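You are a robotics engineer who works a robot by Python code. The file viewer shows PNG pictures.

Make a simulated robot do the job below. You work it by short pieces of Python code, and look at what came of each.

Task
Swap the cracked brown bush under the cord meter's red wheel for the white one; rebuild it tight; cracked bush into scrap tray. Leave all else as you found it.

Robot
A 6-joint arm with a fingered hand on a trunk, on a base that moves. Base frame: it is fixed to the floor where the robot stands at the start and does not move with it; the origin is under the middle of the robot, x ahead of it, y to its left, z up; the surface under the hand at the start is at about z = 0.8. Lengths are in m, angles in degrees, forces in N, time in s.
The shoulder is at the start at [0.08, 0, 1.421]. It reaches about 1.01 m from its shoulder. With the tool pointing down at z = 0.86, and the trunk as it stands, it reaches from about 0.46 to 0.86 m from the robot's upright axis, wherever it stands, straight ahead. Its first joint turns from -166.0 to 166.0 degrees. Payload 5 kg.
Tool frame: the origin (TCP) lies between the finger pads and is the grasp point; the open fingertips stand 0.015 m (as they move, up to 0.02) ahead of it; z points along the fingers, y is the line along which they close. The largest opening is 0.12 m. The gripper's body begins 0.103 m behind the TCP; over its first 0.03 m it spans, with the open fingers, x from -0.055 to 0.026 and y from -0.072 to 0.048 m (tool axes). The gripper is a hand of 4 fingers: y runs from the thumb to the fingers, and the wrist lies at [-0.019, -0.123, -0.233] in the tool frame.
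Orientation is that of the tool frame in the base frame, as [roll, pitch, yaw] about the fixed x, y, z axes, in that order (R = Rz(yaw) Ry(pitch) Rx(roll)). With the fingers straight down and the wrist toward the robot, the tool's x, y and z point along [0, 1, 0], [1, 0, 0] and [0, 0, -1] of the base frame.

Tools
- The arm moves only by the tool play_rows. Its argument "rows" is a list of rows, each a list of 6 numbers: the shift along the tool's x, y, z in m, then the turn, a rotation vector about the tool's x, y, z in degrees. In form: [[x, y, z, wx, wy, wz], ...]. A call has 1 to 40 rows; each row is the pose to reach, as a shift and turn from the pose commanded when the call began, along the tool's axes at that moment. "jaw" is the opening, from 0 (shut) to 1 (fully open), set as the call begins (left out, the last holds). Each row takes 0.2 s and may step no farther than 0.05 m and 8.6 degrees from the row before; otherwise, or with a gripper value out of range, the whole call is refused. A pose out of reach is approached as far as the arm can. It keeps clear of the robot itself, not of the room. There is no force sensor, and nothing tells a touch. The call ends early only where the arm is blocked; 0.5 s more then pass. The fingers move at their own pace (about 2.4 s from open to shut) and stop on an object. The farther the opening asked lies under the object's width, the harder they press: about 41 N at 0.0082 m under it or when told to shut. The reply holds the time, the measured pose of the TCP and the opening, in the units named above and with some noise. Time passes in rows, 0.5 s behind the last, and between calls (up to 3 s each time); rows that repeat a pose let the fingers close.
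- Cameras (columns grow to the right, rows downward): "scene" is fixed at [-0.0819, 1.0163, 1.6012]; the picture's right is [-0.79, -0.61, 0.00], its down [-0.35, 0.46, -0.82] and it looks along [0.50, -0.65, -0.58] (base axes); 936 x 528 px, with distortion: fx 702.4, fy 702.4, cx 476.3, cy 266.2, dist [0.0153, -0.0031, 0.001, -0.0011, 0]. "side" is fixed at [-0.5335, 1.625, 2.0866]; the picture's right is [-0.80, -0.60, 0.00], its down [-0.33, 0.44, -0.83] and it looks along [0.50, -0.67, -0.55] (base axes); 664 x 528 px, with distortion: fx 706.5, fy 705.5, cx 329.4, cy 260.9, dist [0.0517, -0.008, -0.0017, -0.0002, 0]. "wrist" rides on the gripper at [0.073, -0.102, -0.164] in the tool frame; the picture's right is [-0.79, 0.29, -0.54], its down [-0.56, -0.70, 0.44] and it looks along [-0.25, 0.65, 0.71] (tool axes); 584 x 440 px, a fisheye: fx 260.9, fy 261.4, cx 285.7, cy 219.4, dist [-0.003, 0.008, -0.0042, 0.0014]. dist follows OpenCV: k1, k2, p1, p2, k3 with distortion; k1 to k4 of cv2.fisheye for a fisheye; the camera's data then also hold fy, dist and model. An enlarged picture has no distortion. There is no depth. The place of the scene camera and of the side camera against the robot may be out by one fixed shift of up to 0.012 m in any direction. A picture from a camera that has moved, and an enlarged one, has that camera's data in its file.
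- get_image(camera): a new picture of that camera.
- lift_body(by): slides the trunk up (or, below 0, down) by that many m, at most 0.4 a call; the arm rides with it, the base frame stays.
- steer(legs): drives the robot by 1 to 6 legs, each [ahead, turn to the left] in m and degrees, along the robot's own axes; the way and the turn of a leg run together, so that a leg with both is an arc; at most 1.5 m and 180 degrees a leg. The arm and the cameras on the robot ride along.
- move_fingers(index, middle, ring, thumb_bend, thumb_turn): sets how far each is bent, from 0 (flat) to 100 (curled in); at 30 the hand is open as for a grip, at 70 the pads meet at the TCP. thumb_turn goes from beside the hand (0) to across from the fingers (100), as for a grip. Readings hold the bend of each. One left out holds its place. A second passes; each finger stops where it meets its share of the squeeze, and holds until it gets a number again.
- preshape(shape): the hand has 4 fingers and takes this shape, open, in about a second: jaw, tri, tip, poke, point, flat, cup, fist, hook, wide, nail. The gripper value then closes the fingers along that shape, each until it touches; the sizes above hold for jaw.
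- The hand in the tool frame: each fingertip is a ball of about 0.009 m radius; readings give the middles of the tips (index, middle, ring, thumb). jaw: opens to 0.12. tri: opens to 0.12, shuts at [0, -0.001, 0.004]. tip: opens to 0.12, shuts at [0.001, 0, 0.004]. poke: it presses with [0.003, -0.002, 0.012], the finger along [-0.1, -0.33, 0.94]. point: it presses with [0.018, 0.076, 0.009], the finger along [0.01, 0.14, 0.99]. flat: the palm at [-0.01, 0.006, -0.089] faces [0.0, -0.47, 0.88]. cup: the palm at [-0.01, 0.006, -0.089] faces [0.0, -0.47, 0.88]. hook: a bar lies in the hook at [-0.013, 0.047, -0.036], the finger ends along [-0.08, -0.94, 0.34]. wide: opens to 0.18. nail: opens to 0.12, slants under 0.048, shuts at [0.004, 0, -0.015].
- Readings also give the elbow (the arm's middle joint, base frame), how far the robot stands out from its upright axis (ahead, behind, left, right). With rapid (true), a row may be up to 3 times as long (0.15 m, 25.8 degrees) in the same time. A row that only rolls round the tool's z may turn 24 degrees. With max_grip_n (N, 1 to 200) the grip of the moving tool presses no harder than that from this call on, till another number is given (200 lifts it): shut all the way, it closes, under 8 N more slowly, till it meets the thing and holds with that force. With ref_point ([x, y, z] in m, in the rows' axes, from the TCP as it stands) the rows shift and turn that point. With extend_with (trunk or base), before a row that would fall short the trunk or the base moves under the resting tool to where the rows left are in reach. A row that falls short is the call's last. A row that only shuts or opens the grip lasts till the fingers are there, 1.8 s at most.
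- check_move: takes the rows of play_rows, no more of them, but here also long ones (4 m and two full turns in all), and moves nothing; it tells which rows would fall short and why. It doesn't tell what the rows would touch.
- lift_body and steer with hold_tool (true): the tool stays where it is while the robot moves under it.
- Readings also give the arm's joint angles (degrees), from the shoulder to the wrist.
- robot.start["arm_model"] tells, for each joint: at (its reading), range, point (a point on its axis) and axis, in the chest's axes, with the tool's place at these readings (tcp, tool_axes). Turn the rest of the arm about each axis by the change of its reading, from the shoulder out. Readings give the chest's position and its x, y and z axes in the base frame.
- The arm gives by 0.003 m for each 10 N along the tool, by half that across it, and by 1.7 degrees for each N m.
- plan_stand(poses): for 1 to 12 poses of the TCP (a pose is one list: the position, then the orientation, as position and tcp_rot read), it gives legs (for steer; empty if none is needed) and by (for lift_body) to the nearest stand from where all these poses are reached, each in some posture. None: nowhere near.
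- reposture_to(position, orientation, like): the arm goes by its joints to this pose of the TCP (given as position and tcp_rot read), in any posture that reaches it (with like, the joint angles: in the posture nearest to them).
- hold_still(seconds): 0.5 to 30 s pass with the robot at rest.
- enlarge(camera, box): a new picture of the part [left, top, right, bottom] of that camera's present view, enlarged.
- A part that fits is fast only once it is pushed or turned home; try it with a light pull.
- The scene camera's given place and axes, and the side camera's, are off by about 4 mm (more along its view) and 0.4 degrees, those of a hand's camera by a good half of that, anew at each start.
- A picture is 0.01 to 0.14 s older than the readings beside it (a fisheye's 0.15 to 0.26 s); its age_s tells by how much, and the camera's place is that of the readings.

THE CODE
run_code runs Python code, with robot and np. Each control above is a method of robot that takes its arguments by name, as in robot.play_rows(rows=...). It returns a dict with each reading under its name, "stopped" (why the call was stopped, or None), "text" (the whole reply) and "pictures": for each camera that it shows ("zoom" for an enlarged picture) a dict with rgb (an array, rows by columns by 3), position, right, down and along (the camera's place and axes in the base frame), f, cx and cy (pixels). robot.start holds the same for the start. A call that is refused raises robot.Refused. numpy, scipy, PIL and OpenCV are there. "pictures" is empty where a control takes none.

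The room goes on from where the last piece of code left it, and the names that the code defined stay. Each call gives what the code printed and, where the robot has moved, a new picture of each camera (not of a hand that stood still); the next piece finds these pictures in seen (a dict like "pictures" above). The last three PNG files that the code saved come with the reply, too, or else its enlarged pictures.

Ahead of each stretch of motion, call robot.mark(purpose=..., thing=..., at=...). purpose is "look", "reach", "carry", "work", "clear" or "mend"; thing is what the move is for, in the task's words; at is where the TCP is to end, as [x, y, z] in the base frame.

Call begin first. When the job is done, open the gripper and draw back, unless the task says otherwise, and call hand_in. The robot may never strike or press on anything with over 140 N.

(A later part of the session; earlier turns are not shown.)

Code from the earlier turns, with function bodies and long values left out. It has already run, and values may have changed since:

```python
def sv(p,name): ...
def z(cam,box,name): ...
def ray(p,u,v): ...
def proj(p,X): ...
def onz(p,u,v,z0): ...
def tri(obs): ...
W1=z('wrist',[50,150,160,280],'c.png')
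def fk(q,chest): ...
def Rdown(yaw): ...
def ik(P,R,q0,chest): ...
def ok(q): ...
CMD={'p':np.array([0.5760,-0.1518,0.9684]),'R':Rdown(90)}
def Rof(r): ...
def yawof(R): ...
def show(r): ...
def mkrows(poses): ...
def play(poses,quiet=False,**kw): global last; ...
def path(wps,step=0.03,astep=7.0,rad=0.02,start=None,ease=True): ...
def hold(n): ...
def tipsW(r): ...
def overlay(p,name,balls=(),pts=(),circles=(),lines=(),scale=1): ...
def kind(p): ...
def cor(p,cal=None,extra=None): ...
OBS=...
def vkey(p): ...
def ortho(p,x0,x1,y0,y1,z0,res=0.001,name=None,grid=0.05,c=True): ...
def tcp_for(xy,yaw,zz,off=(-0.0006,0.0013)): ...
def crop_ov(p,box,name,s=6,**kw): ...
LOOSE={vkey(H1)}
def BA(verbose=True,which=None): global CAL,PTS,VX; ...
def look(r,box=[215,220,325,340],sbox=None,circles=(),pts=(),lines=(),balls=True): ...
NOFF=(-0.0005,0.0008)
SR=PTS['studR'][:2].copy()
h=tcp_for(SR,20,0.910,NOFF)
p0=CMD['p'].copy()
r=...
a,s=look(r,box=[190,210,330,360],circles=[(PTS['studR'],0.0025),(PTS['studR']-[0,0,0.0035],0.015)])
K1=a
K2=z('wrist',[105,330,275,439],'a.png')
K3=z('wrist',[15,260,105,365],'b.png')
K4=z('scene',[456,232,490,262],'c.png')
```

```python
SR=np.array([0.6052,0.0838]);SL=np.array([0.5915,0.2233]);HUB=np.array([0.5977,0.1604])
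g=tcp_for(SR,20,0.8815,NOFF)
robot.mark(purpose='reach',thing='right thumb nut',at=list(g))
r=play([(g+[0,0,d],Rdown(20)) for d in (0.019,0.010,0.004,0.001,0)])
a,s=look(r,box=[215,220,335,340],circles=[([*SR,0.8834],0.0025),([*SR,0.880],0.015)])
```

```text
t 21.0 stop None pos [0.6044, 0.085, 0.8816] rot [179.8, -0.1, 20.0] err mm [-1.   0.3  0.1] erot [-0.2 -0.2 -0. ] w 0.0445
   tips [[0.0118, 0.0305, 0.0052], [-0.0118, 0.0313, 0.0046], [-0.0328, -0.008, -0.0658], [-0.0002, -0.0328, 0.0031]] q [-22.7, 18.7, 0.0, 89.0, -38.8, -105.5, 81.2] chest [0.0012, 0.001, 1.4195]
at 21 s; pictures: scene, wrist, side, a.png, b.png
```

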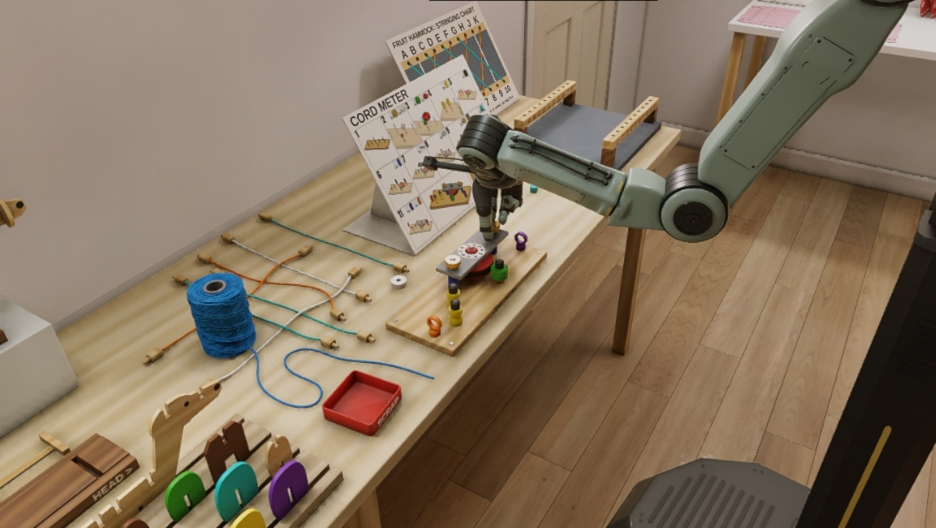

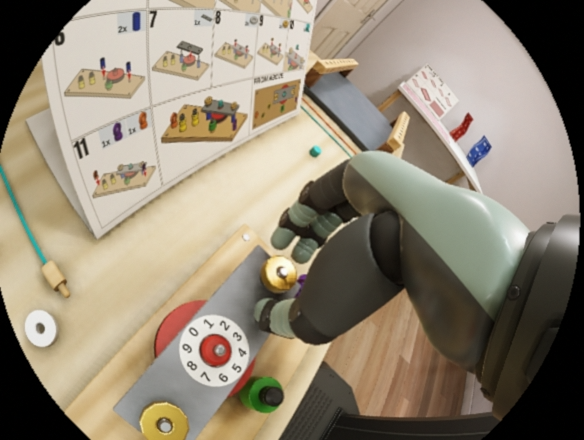

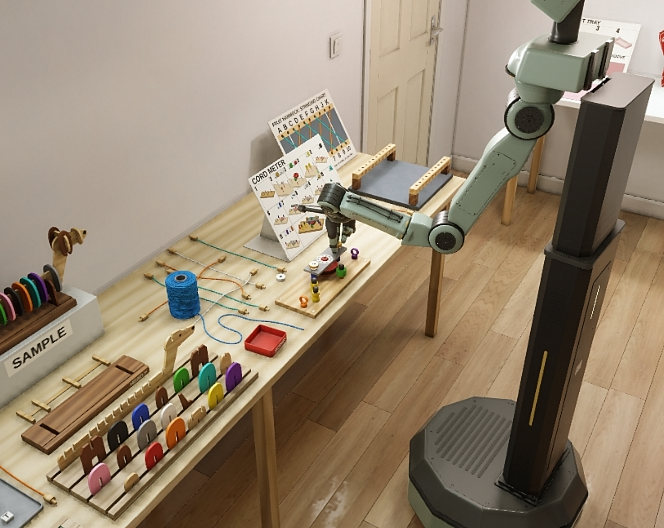

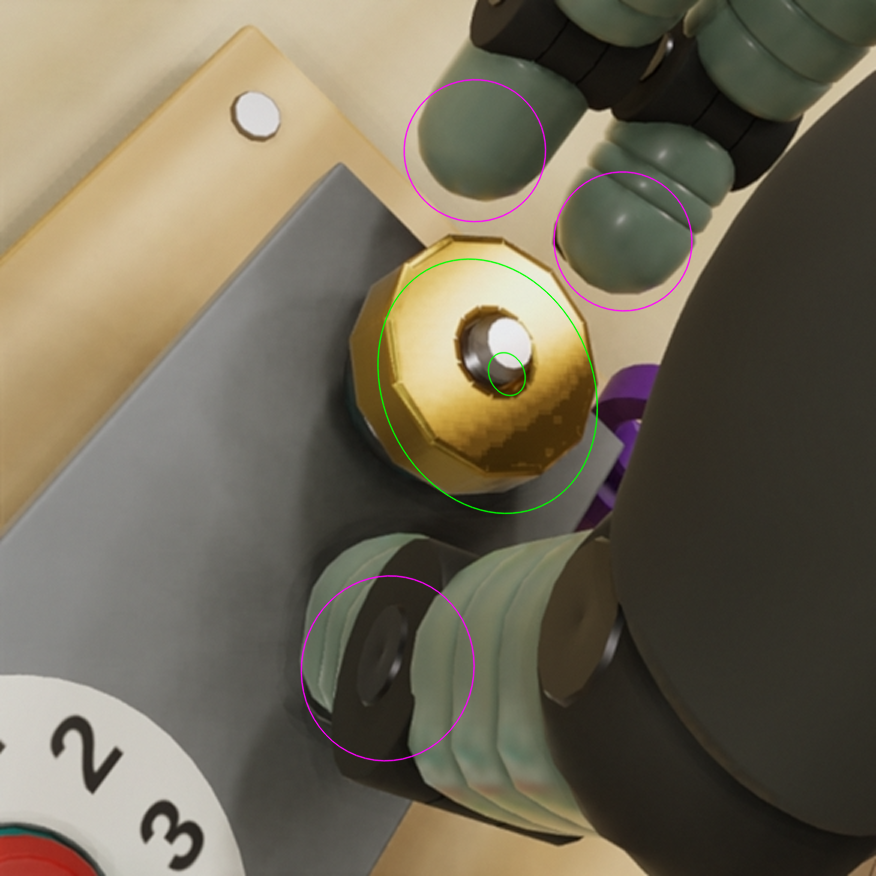

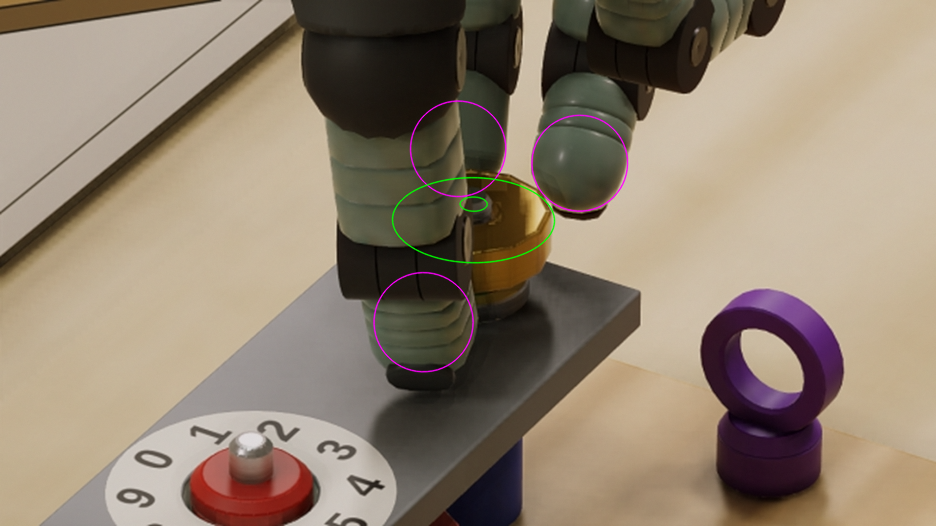

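```python
L1=a
L2=z('wrist',[105,330,295,439],'a.png')
L3=z('wrist',[10,255,100,360],'b.png')
L4=z('wrist',[285,125,345,175],'c.png')
```

```text
at 21 s; pictures: a.png, b.png, c.png
```

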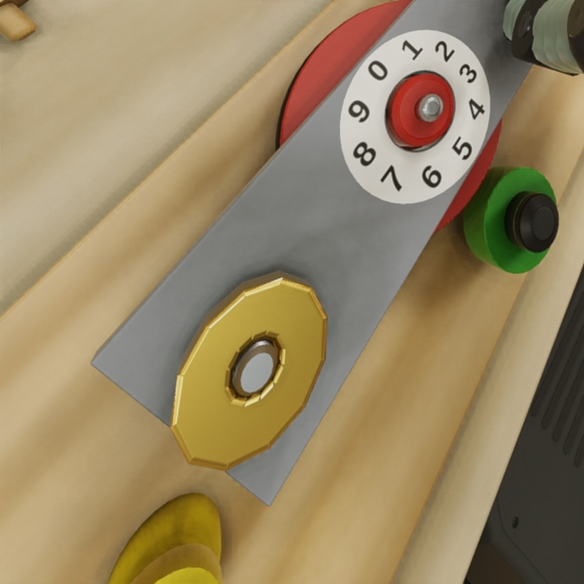

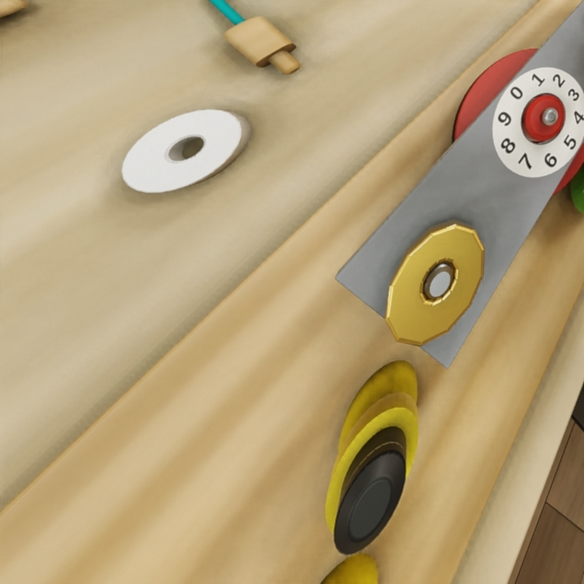

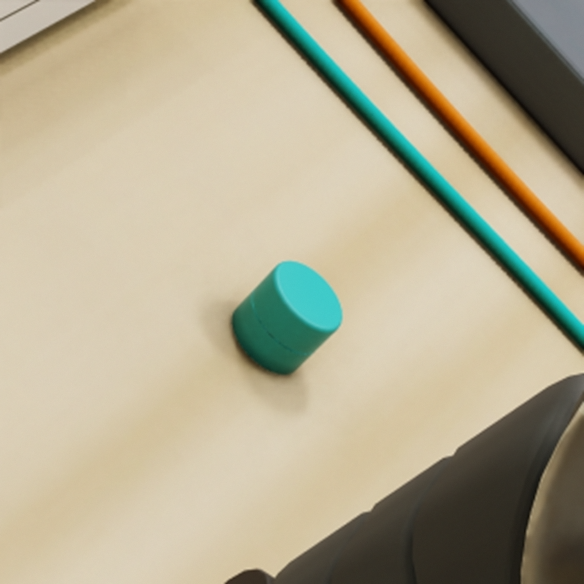

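```python
LOOSE.add(vkey(K1))
OBS['studR'].append((L1,509/1.5,342/1.5));OBS['screwBR'].append((L1,256/1.5,115/1.5));OBS['brBR'].append((L1,341/1.5,162/1.5))
OBS['hubpin'].append((L2,431,107));OBS['studL'].append((L2,257,371));OBS['brBL'].append((L2,92,363));OBS['brFL'].append((L2,270,505));OBS['cap'].append((L2,540,223));OBS['bush'].append((L3,186,149));OBS['capY2'].append((L3,369,507));OBS['tealT'].append((L4,308,297))
BA()
overlay(cor(L1),'a.png',balls=[(t,0.009) for t in tipsW(r)[[0,1,3]]],circles=[(PTS['studR'],0.0025),(PTS['studR']-[0,0,0.0035],0.015)],scale=1.5)
print(Rof(r).T@(PTS['studR']-r['position']))
```

```text
wrist [ 1.9337 -0.8271  0.4859] [-0.0057 -0.1048  0.0551]
scene [-2.5361  2.9181 -0.4819] [ 0.003  -0.1716  0.4944]
side [ 0.8132  4.4552 -5.135 ] [-0.0178 -0.0411  0.2005]
 view [ 0.4726 -0.0793  1.1315] [ 0.1 -0.1  0.1] [-0.01  0.02  0.01]
 view [0.4802 0.2284 1.0447] [-0.1  0.1  0.3] [-0.01 -0.01 -0.  ]
 view [0.4843 0.2208 1.0952] [3.5 3.1 0.1] [-0.03  0.11 -0.09]
 view [ 0.572  -0.128   0.9775] [-0.1  0.1 -0. ] [-0.02 -0.02  0.  ]
 view [0.6373 0.2058 1.0714] [ 2.6 -3.4  0.4] [ 0.16 -0.56 -0.56]
 view [0.6377 0.2042 1.0436] [ 0.3 -0.1 -1.4] [ 0.03  0.02 -0.01]
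studR [0.6048 0.0816 0.8832] sd [0.4 0.4 0.9] res [0.93 0.31 0.84 0.37 0.3 ]
studL [0.5908 0.2215 0.8832] sd [0.4 0.4 0.9] res [0.63 0.37 1.15 0.13 0.32 0.06 0.15]
teal [0.597  0.1587 0.8818] sd [0.4 0.4 0.9] res [0.25 0.25 0.88 0.29 0.24]
screwFR [0.5292 0.028  0.816 ] sd [0.5 0.4 0.9] res [0.17 0.19 0.12 0.14 0.22]
screwFL [0.4972 0.3429 0.8158] sd [0.6 0.6 1. ] res [0.19 0.23 0.15 0.12]
screwBL [0.6149 0.3552 0.8155] sd [0.6 0.6 1. ] res [0.06 0.05 0.13 0.14]
brFR [0.5804 0.0615 0.8622] sd [0.4 0.4 0.9] res [0.36 0.18 0.4  0.12]
brBL [0.6155 0.2409 0.8624] sd [0.5 0.4 0.9] res [0.09 0.23 1.38 0.32 0.19 0.11]
brFL [0.5623 0.2353 0.8624] sd [0.4 0.4 0.9] res [0.18 0.11 0.28 0.24 0.23 0.06]
bush [0.6957 0.2584 0.8112] sd [0.6 0.5 1. ] res [0.53 0.39 0.25 0.15 0.22 0.15 0.46]
cap [0.5364 0.1524 0.8624] sd [0.4 0.4 0.9] res [0.28 0.62 0.37 0.29 0.28 0.5  1.19]
capY1 [0.526  0.2957 0.8626] sd [0.5 0.5 0.9] res [0.16 0.11 0.03 0.13]
capY2 [0.5579 0.2628 0.862 ] sd [0.5 0.5 0.9] res [0.12 0.32 0.32 0.13 0.2  0.36]
tealT [ 0.6906 -0.1974  0.8135] sd [0.6 0.6 1.1] res [0.27 0.3  0.37]
screwBR [0.6472 0.0398 0.8155] sd [0.4 0.4 0.9] res [0.17 0.05 0.12]
brBR [0.6332 0.0676 0.8624] sd [0.4 0.4 0.9] res [0.09 0.14 0.07]
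hubpin [0.5974 0.1585 0.8738] sd [0.4 0.4 1. ] res [0.07 0.21 0.15]
known [1.79 1.49 1.02 0.22 2.4  0.27 2.48]
[-0.0008  0.0033 -0.0016]
at 21 s; pictures: a.png
```

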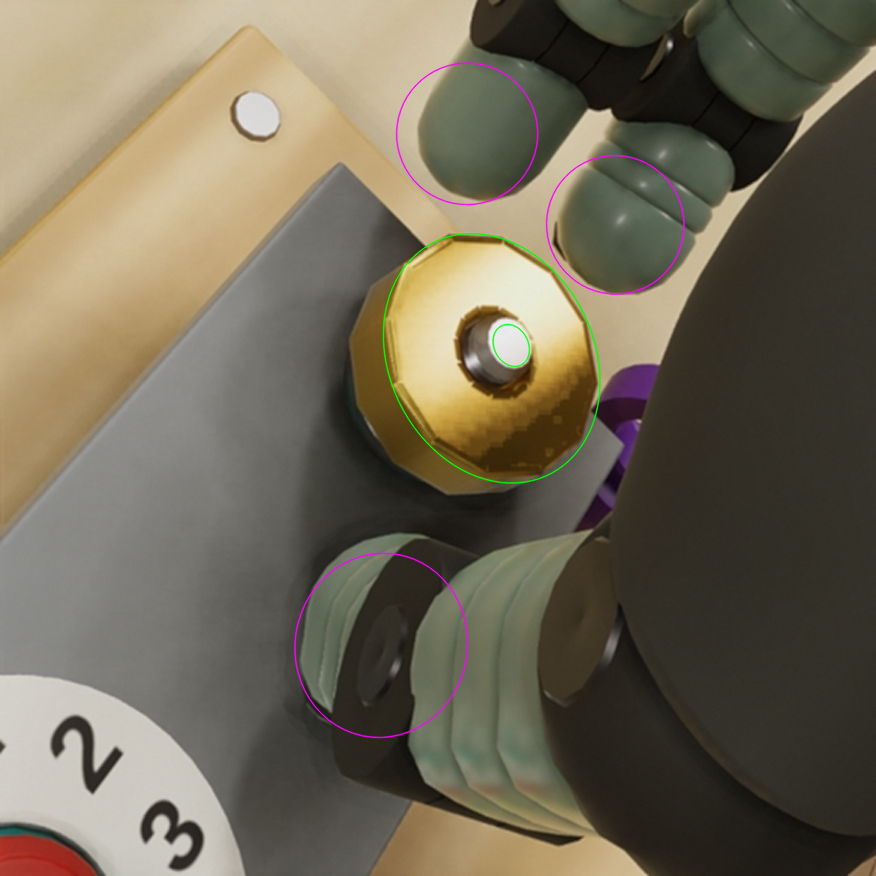

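```python
SR=np.array([0.6048,0.0823]);SL=np.array([0.5908,0.2221]);HUB=np.array([0.5972,0.1593])
g=np.array([*SR,0.881])
robot.mark(purpose='reach',thing='right thumb nut',at=list(g))
r=play([(g,Rdown(20))]*4,jaw=0.16)
a,s=look(r,box=[215,220,335,340],circles=[([*SR,0.8834],0.0025)],balls=False)
```

```text
t 22.2 stop None pos [0.6018, 0.0848, 0.8809] rot [179.9, 0.0, 20.1] err mm [-3.   2.5 -0.1] erot [-0.1 -0.   0.1] w 0.0224
   tips [[0.0113, 0.0204, 0.0038], [-0.0117, 0.0162, 0.0018], [-0.0331, -0.0082, -0.0717], [0.0004, -0.0193, 0.0025]] q [-22.6, 18.4, 0.0, 89.3, -38.8, -105.5, 81.0] chest [-0.0005, 0.0002, 1.4201]
at 22 s; pictures: scene, wrist, side, a.png, b.png
```

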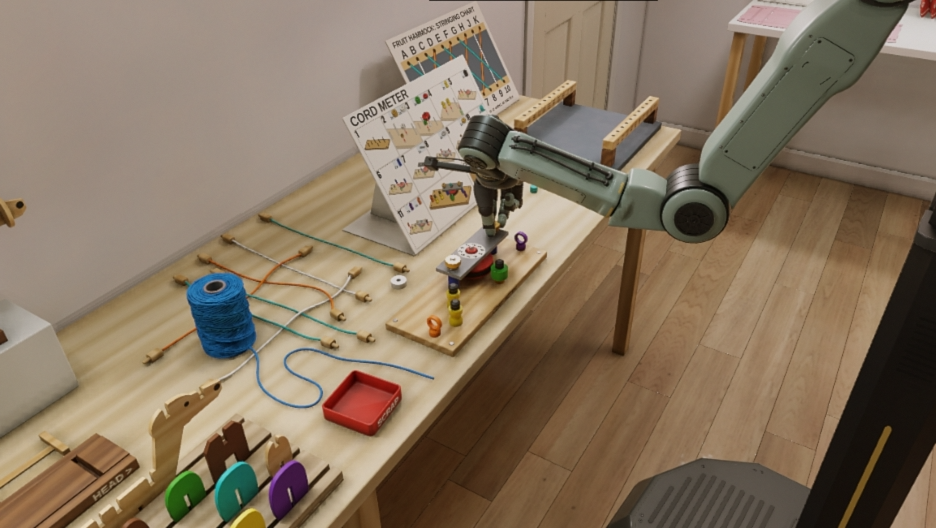

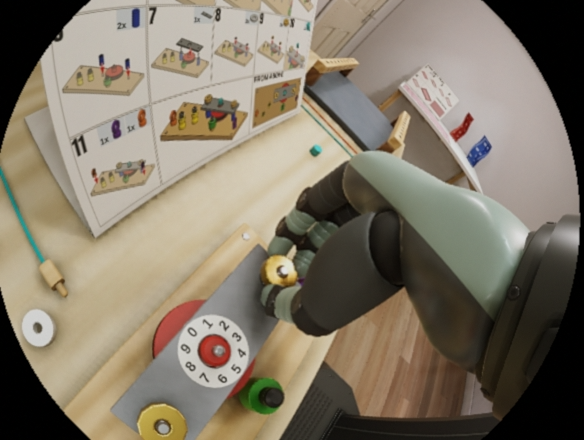

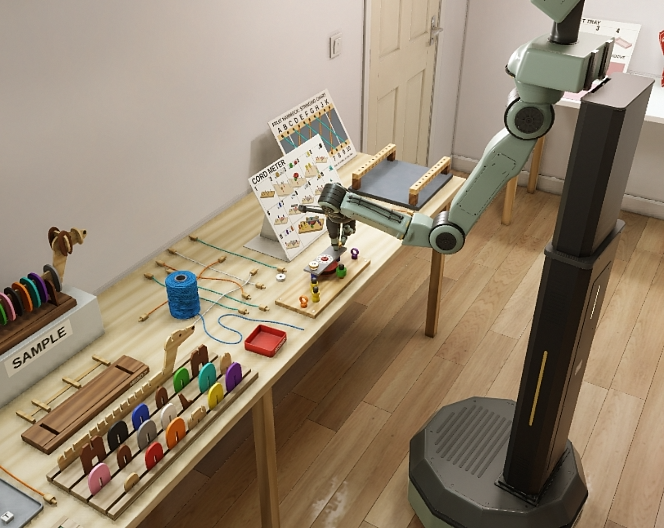

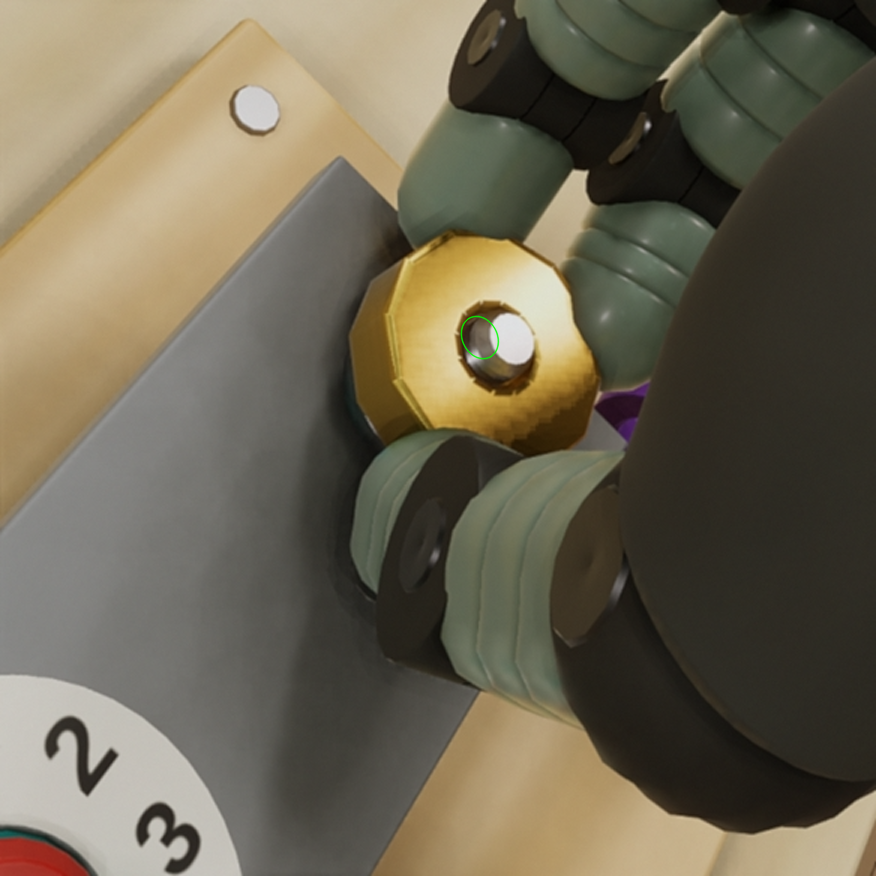

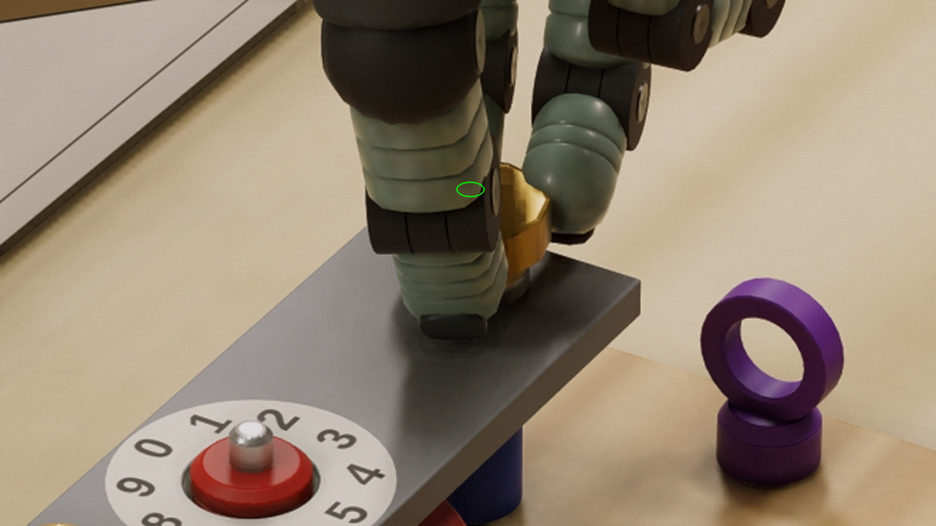

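```python
def roll(y1,rate=14,dz=0,pre=(),post=(),**kw):
    y0=yawof(CMD['R']); y0=y0+360 if y0<-90 else y0
    N=int(np.ceil(abs(y1-y0)/rate+1.3));w=np.ones(N)
    if N>=3: w[0]=0.45;w[-1]=0.45;w[-2]=0.85
    cs=np.cumsum(w)/w.sum();p=CMD['p'].copy()
    return play(list(pre)+[(p+[0,0,dz*c],Rdown(y0+(y1-y0)*c)) for c in cs]+list(post),**kw)
robot.mark(purpose='work',thing='right thumb nut: unscrew',at=list(CMD['p']))
r=roll(190,rate=13)
a,s=look(r,box=[215,220,335,340],circles=[([*SR,0.8834],0.0025)],balls=False)
```

```text
t 25.7 stop None pos [0.6082, 0.0834, 0.8834] rot [179.7, 0.5, -169.7] err mm [3.4 1.1 2.4] erot [ 0.4 -0.4  0.3] w 0.0201
   tips [[0.0106, 0.0197, 0.0051], [-0.012, 0.0161, 0.0039], [-0.033, -0.0049, -0.0766], [-0.0006, -0.0206, 0.0035]] q [3.7, 28.4, 0.0, 73.9, 38.4, -107.8, -93.8] chest [0.0014, 0.001, 1.4211]
at 26 s; pictures: scene, wrist, side, a.png, b.png
```

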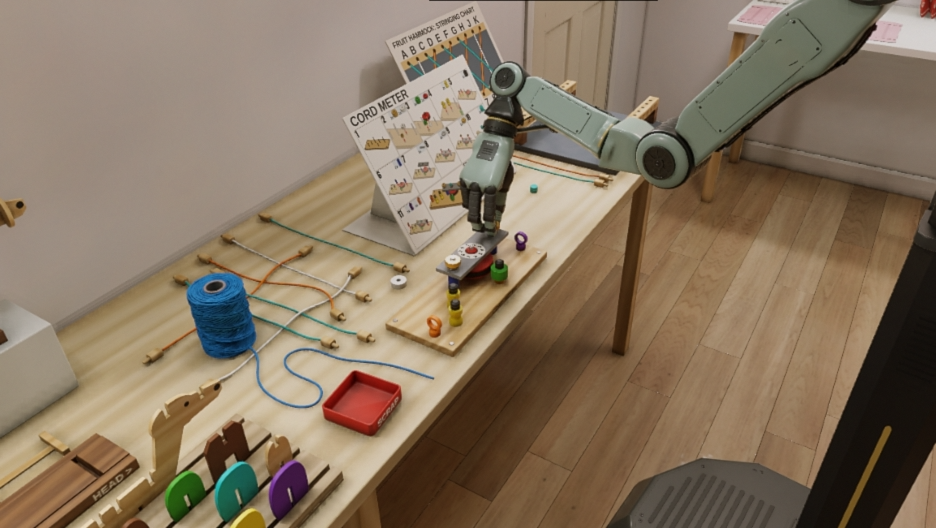

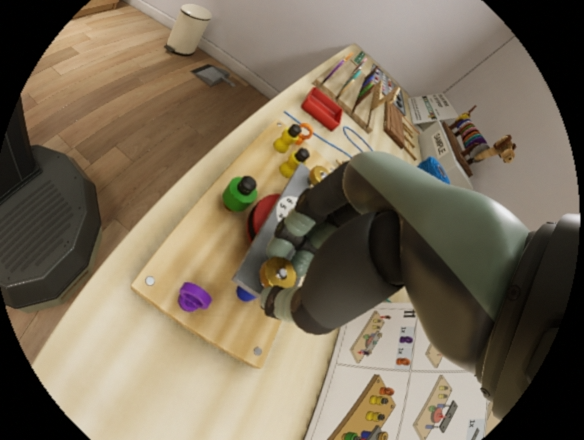

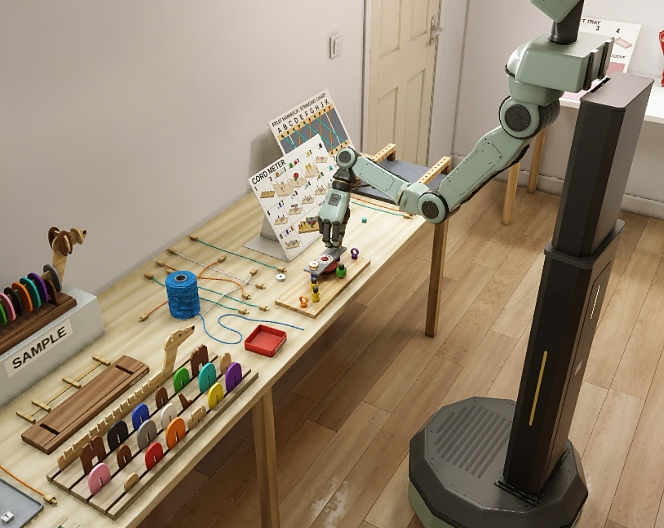

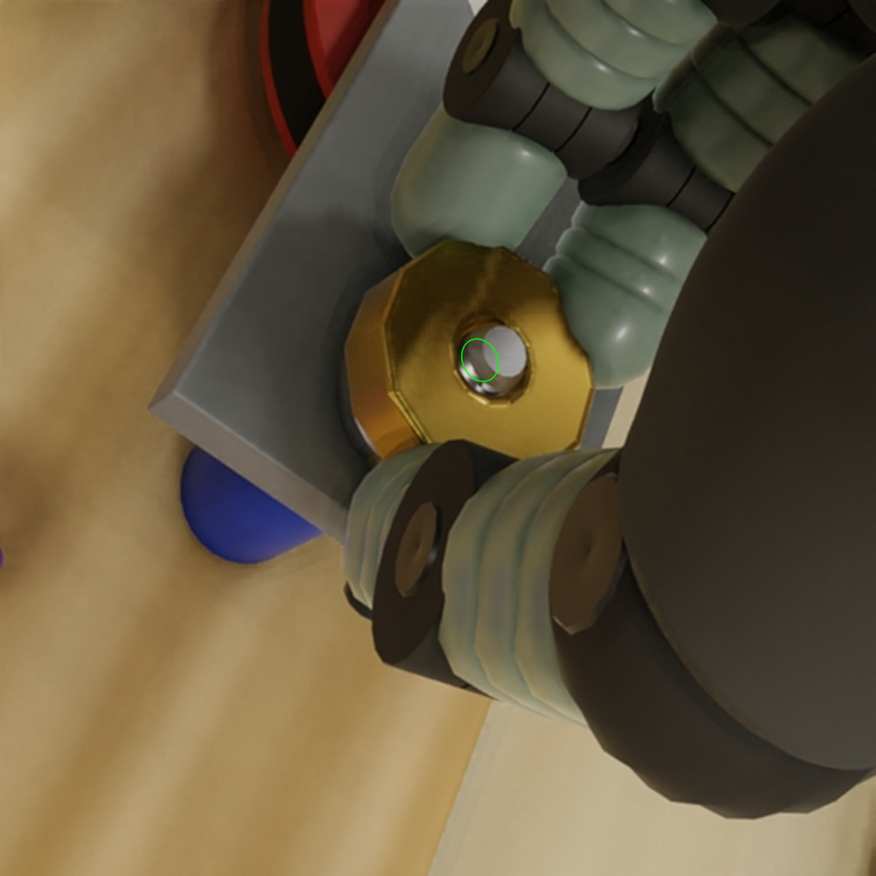

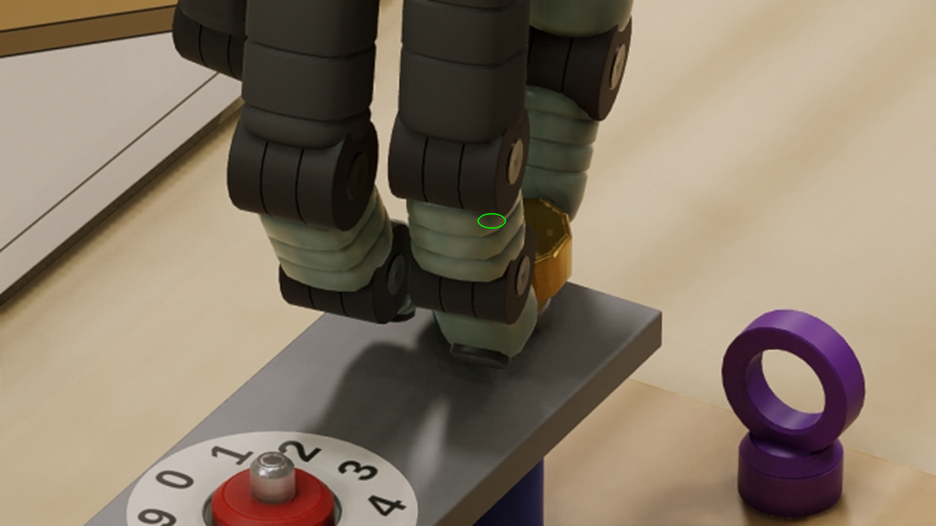

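```python
robot.mark(purpose='work',thing='right thumb nut: open for the next stroke',at=list(CMD['p']))
r=play(hold(1),jaw=0.33)
rM=r
M1=z('wrist',[215,220,335,340],'a.png')
M2=z('wrist',[125,255,285,385],'b.png')
M3=z('wrist',[205,105,345,245],'c.png')
print(proj(cor(M1),PTS['studR']))
```

```text
t 27.3 stop None pos [0.6042, 0.0842, 0.881] rot [179.9, 0.0, -169.8] err mm [-0.6  1.9  0. ] erot [0.1 0.  0.2] w 0.0391
   tips [[0.0104, 0.0296, 0.0039], [-0.0118, 0.0291, 0.0055], [-0.0323, -0.0092, -0.066], [0.0002, -0.0298, 0.0037]] q [3.5, 28.2, 0.0, 73.9, 38.0, -107.9, -93.4] chest [-0.0002, -0.0002, 1.4204]
[[332.6929 247.6458]]
at 27 s; pictures: scene, wrist, side, a.png, b.png, c.png
```

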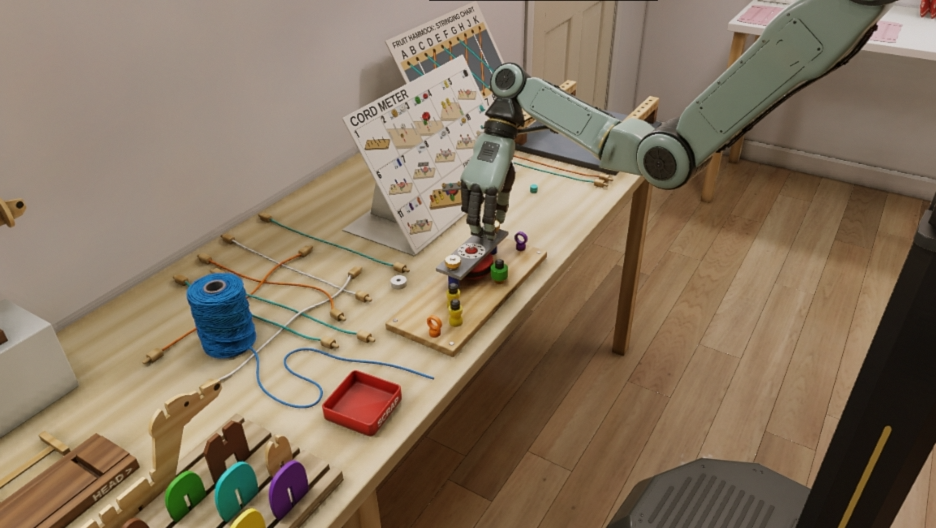

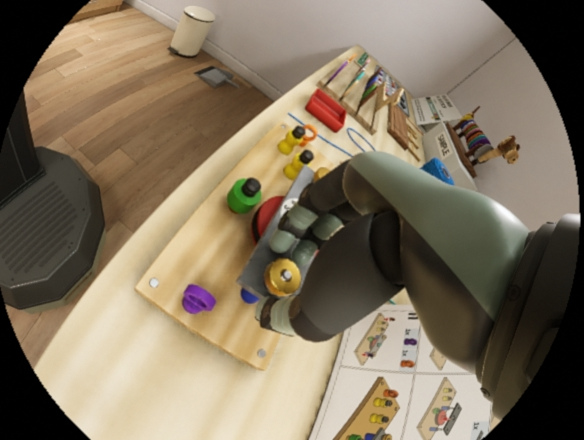

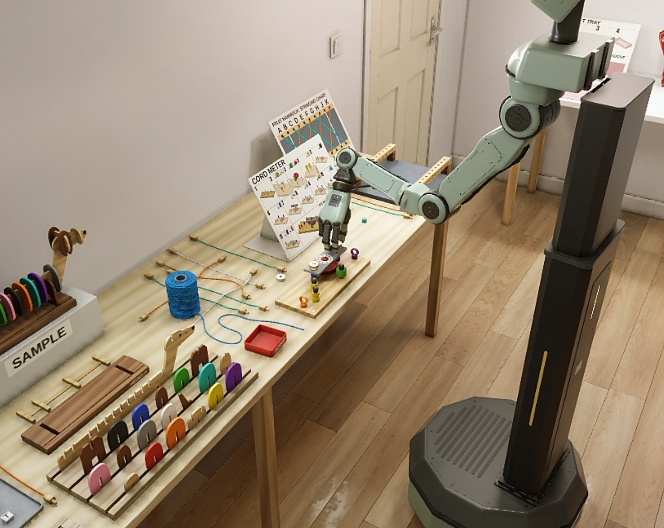

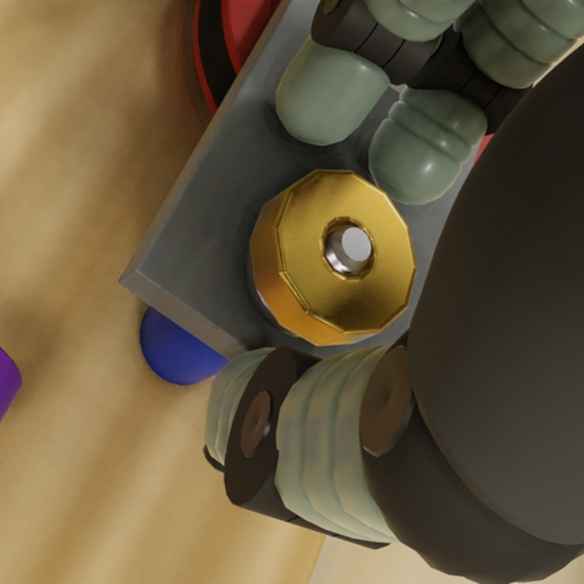

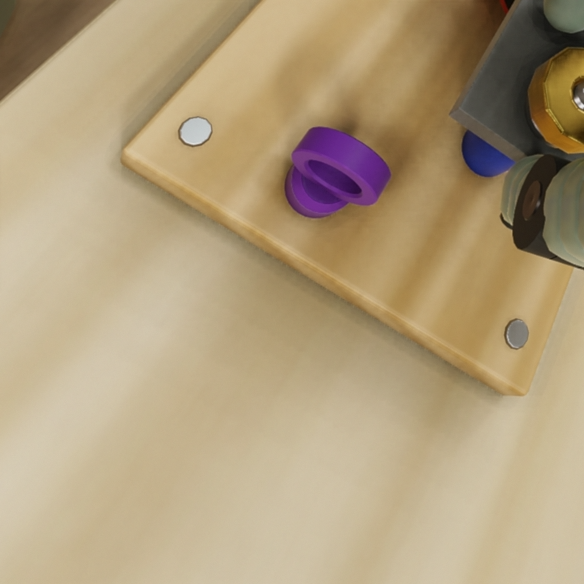

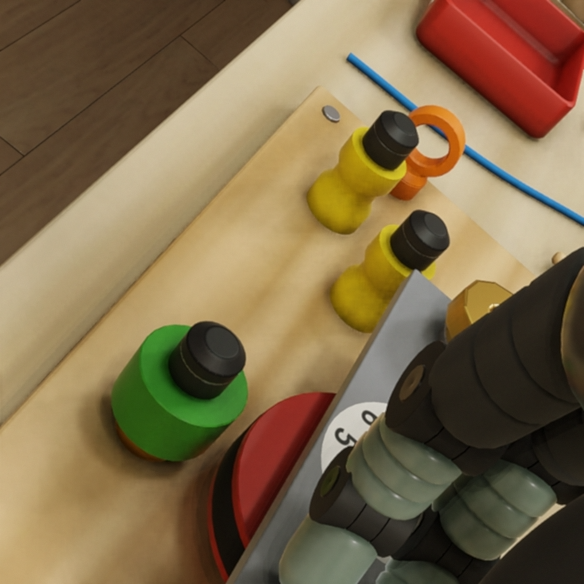

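```python
print(r['text'])
OBS['studR'].append((M1,356,243));OBS['brFR'].append((M1,135,272));OBS['screwFR'].append((M2,195,131));OBS['screwBR'].append((M2,517,333))
OBS['screwFL'].append((M3,331,113));OBS['cap'].append((M3,221,343));OBS['capY1'].append((M3,401,125));OBS['capY2'].append((M3,433,225));OBS['brFL'].append((M3,416,270))
BA()
print(Rof(r).T@(PTS['studR']-r['position']))
```

```text
clock: 27.3
position: [0.6042, 0.0842, 0.881]
tcp_rot: [179.9, 0.0, -169.8]
gripper_width: 0.0391
shape: tri
bend: [57.0, 56.0, 95.0, 57.0, 100.0]
fingertips: [[0.0104, 0.0296, 0.0039], [-0.0118, 0.0291, 0.0055], [-0.0323, -0.0092, -0.066], [0.0002, -0.0298, 0.0037]]
joint angles: [3.5, 28.2, 0.0, 73.9, 38.0, -107.9, -93.4]
elbow: [0.3053, -0.017, 1.08]
joints allow a turn about the tool's z of: [190.0, -20.0]
trunk travel left (down, up): [-0.7, 0.14]
robot x, y, heading: [0.0006, -0.0018, -0.3]
stands out: [0.691, 0.296, 0.338, 0.338]
chest position: [-0.0002, -0.0002, 1.4204]
chest axes: [[1.0, 0.0, 0.0], [0.0, 1.0, 0.0], [0.0, 0.0, 1.0]]
wrist [ 1.17   -1.6976 -0.2138] [-0.0184 -0.0938  0.1139]
scene [-4.3981  3.3871 -1.771 ] [ 0.026  -0.1436  0.5646]
side [-0.2033  5.7835 -6.7189] [ 0.0192 -0.0464  0.269 ]
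 view [ 0.4726 -0.0793  1.1315] [ 0.1 -0.2  0.1] [0.01 0.03 0.02]
 view [0.4802 0.2284 1.0447] [ 0.  -0.2  0.6] [0.04 0.01 0.  ]
 view [0.4843 0.2208 1.0952] [3.7 2.7 0.4] [ 0.01  0.13 -0.1 ]
 view [ 0.5507 -0.0296  1.0436] [-1.   0.1 -0.1] [-0.02 -0.08  0.01]
 view [ 0.572  -0.128   0.9775] [-0.1  0.  -0. ] [-0.01 -0.01  0.  ]
 view [0.6373 0.2058 1.0714] [ 2.9 -2.8 -0.3] [ 0.1  -0.56 -0.57]
 view [0.6377 0.2042 1.0436] [ 0.5  0.3 -2.2] [-0.03  0.03 -0.02]
studR [0.6052 0.0831 0.8843] sd [0.3 0.3 0.9] res [1.22 0.3  1.15 0.38 0.4  0.52]
studL [0.5913 0.2229 0.8839] sd [0.3 0.4 0.9] res [0.6  0.32 1.17 0.14 0.24 0.04 0.11]
teal [0.5974 0.1601 0.8825] sd [0.3 0.4 0.9] res [0.22 0.2  0.88 0.29 0.31]
screwFR [0.5296 0.0293 0.8164] sd [0.3 0.4 0.9] res [0.11 0.26 0.17 0.14 0.2  0.25]
screwFL [0.4978 0.3444 0.8166] sd [0.5 0.6 0.9] res [0.34 0.1  0.24 0.09 0.23]
screwBL [0.6156 0.3566 0.8162] sd [0.5 0.6 1. ] res [0.07 0.05 0.13 0.15]
brFR [0.5807 0.0632 0.8631] sd [0.3 0.4 0.9] res [0.34 0.43 0.39 0.04 0.41]
brBL [0.6161 0.2422 0.8631] sd [0.4 0.4 0.9] res [0.1  0.23 1.34 0.27 0.21 0.06]
brFL [0.5629 0.2368 0.8633] sd [0.3 0.4 0.9] res [0.07 0.2  0.1  0.44 0.19 0.08 0.64]
bush [0.6963 0.2597 0.812 ] sd [0.5 0.5 0.9] res [0.56 0.38 0.27 0.16 0.16 0.17 0.36]
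cap [0.5368 0.1538 0.863 ] sd [0.3 0.3 0.8] res [0.23 0.68 0.34 0.29 0.31 0.42 1.08 0.03]
capY1 [0.5267 0.2971 0.8626] sd [0.4 0.5 0.9] res [0.32 0.45 0.18 0.28 0.5 ]
capY2 [0.5584 0.2642 0.8626] sd [0.4 0.4 0.9] res [0.12 0.32 0.26 0.12 0.15 0.39 0.17]
tealT [ 0.6906 -0.1962  0.8141] sd [0.5 0.6 1.1] res [0.13 0.33 0.24]
screwBR [0.6475 0.0411 0.8163] sd [0.3 0.3 0.9] res [0.16 0.04 0.01 0.13]
brBR [0.6336 0.0688 0.8632] sd [0.3 0.3 0.9] res [0.01 0.14 0.14]
hubpin [0.5979 0.1598 0.8744] sd [0.3 0.4 1. ] res [0.1  0.17 0.15]
known [0.87 0.6  0.2  0.98 1.69 1.28 1.67]
[-0.0008 -0.0013 -0.0033]
at 27 s; pictures: none, as the robot has not moved
```

```python
SR=np.array([0.6051,0.0832]);SL=np.array([0.5912,0.2229]);HUB=np.array([0.5976,0.1599])
def at_(xy,zz,yaw): return (np.array([xy[0],xy[1],zz]),Rdown(yaw))
robot.mark(purpose='work',thing='right thumb nut: unscrew',at=[*SR,0.882])
pre=[at_(SR,0.882,190)]
CMDsave=dict(CMD)
def roll2(xy,zz,y0,y1,rate,npre=0,post=(),**kw):
    N=int(np.ceil(abs(y1-y0)/rate+1.3));w=np.ones(N)
    if N>=3: w[0]=0.45;w[-1]=0.45;w[-2]=0.85
    cs=np.cumsum(w)/w.sum()
    pre=npre if isinstance(npre,list) else [at_(xy,zz,y0)]*npre
    return play(pre+[at_(xy,zz,y0+(y1-y0)*c) for c in cs]+list(post),**kw)
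r=roll2(SR,0.882,190,12,19,npre=1)
r=roll2(SR,0.882,12,198,15,npre=3,jaw=0.165)
a,s=look(r,box=[245,235,325,315],balls=False)
```

```text
t 30.4 stop None pos [0.6048, 0.0838, 0.8833] rot [180.0, -0.3, 12.2] err mm [-0.3  0.6  1.3] erot [ 0.1 -0.3  0.2] w 0.0391
   tips [[0.0104, 0.0296, 0.0039], [-0.0118, 0.0291, 0.0055], [-0.0323, -0.0092, -0.066], [0.0002, -0.0298, 0.0037]] q [-22.6, 21.0, 0.0, 85.8, -39.0, -109.3, 88.0] chest [-0.0003, -0.0001, 1.4204]
t 34.9 stop None pos [0.6058, 0.0842, 0.8834] rot [179.9, 0.2, -161.9] err mm [0.7 1.  1.4] erot [ 0.2 -0.2  0.1] w 0.0203
   tips [[0.0126, 0.0189, 0.0053], [-0.012, 0.0168, 0.0033], [-0.0326, -0.0052, -0.0778], [0.001, -0.0217, 0.0024]] q [2.8, 30.8, 0.0, 70.0, 37.2, -110.9, -100.5] chest [0.0003, -0.0003, 1.4204]
at 35 s; pictures: scene, wrist, side, a.png, b.png
```

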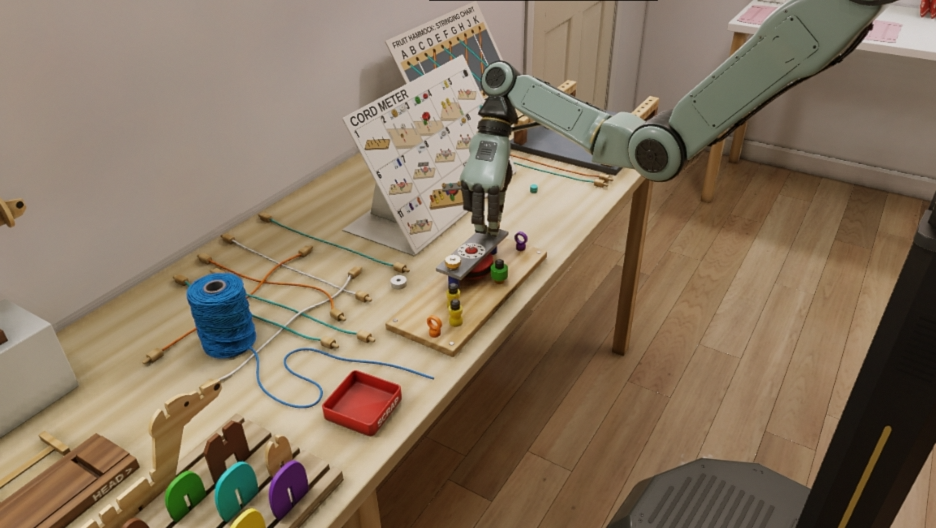

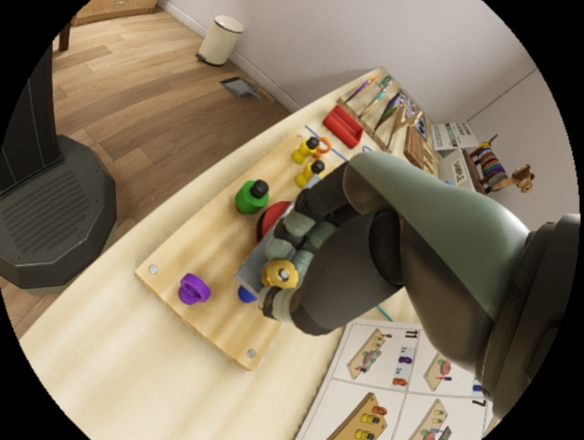

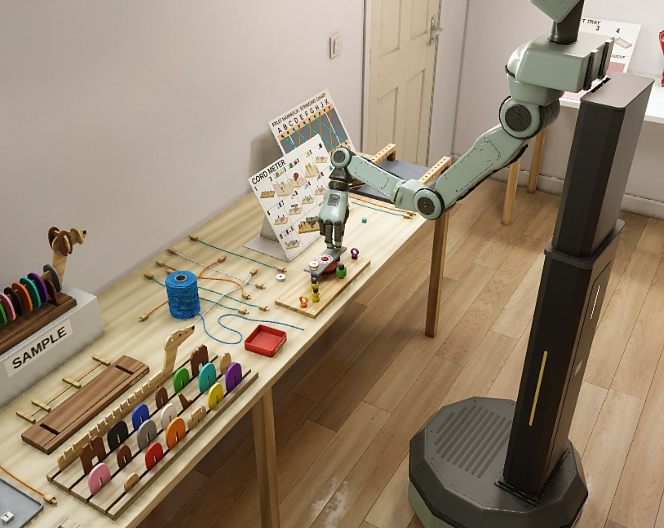

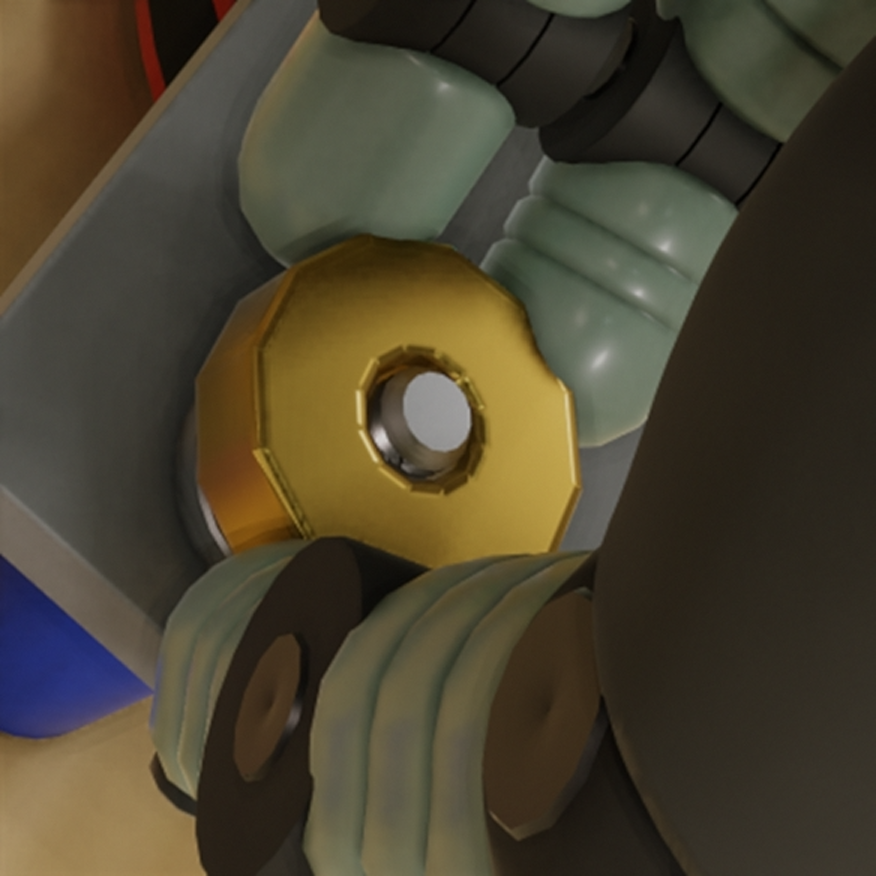

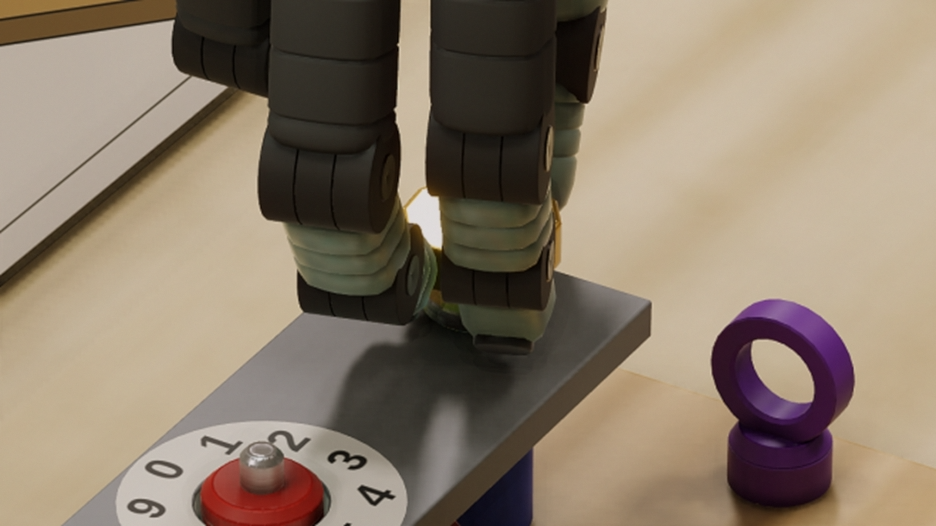

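```python
turnR=170+186
r=play([at_(SR,0.885,198),at_(SR,0.887,198)])
a,s=look(r,box=[245,235,325,315],balls=False)
```

```text
t 35.8 stop None pos [0.6051, 0.0825, 0.8834] rot [179.8, 0.0, -161.8] err mm [ 0.  -0.7 -3.6] erot [0.2 0.1 0.2] w 0.0212
   tips [[0.0117, 0.018, 0.0045], [-0.0124, 0.018, 0.0042], [-0.0333, -0.005, -0.0783], [0.001, -0.0217, 0.0024]] q [2.8, 30.7, 0.0, 70.3, 37.3, -111.3, -100.2] chest [0.0005, 0.0015, 1.4213]
at 36 s; pictures: scene, wrist, side, a.png, b.png
```

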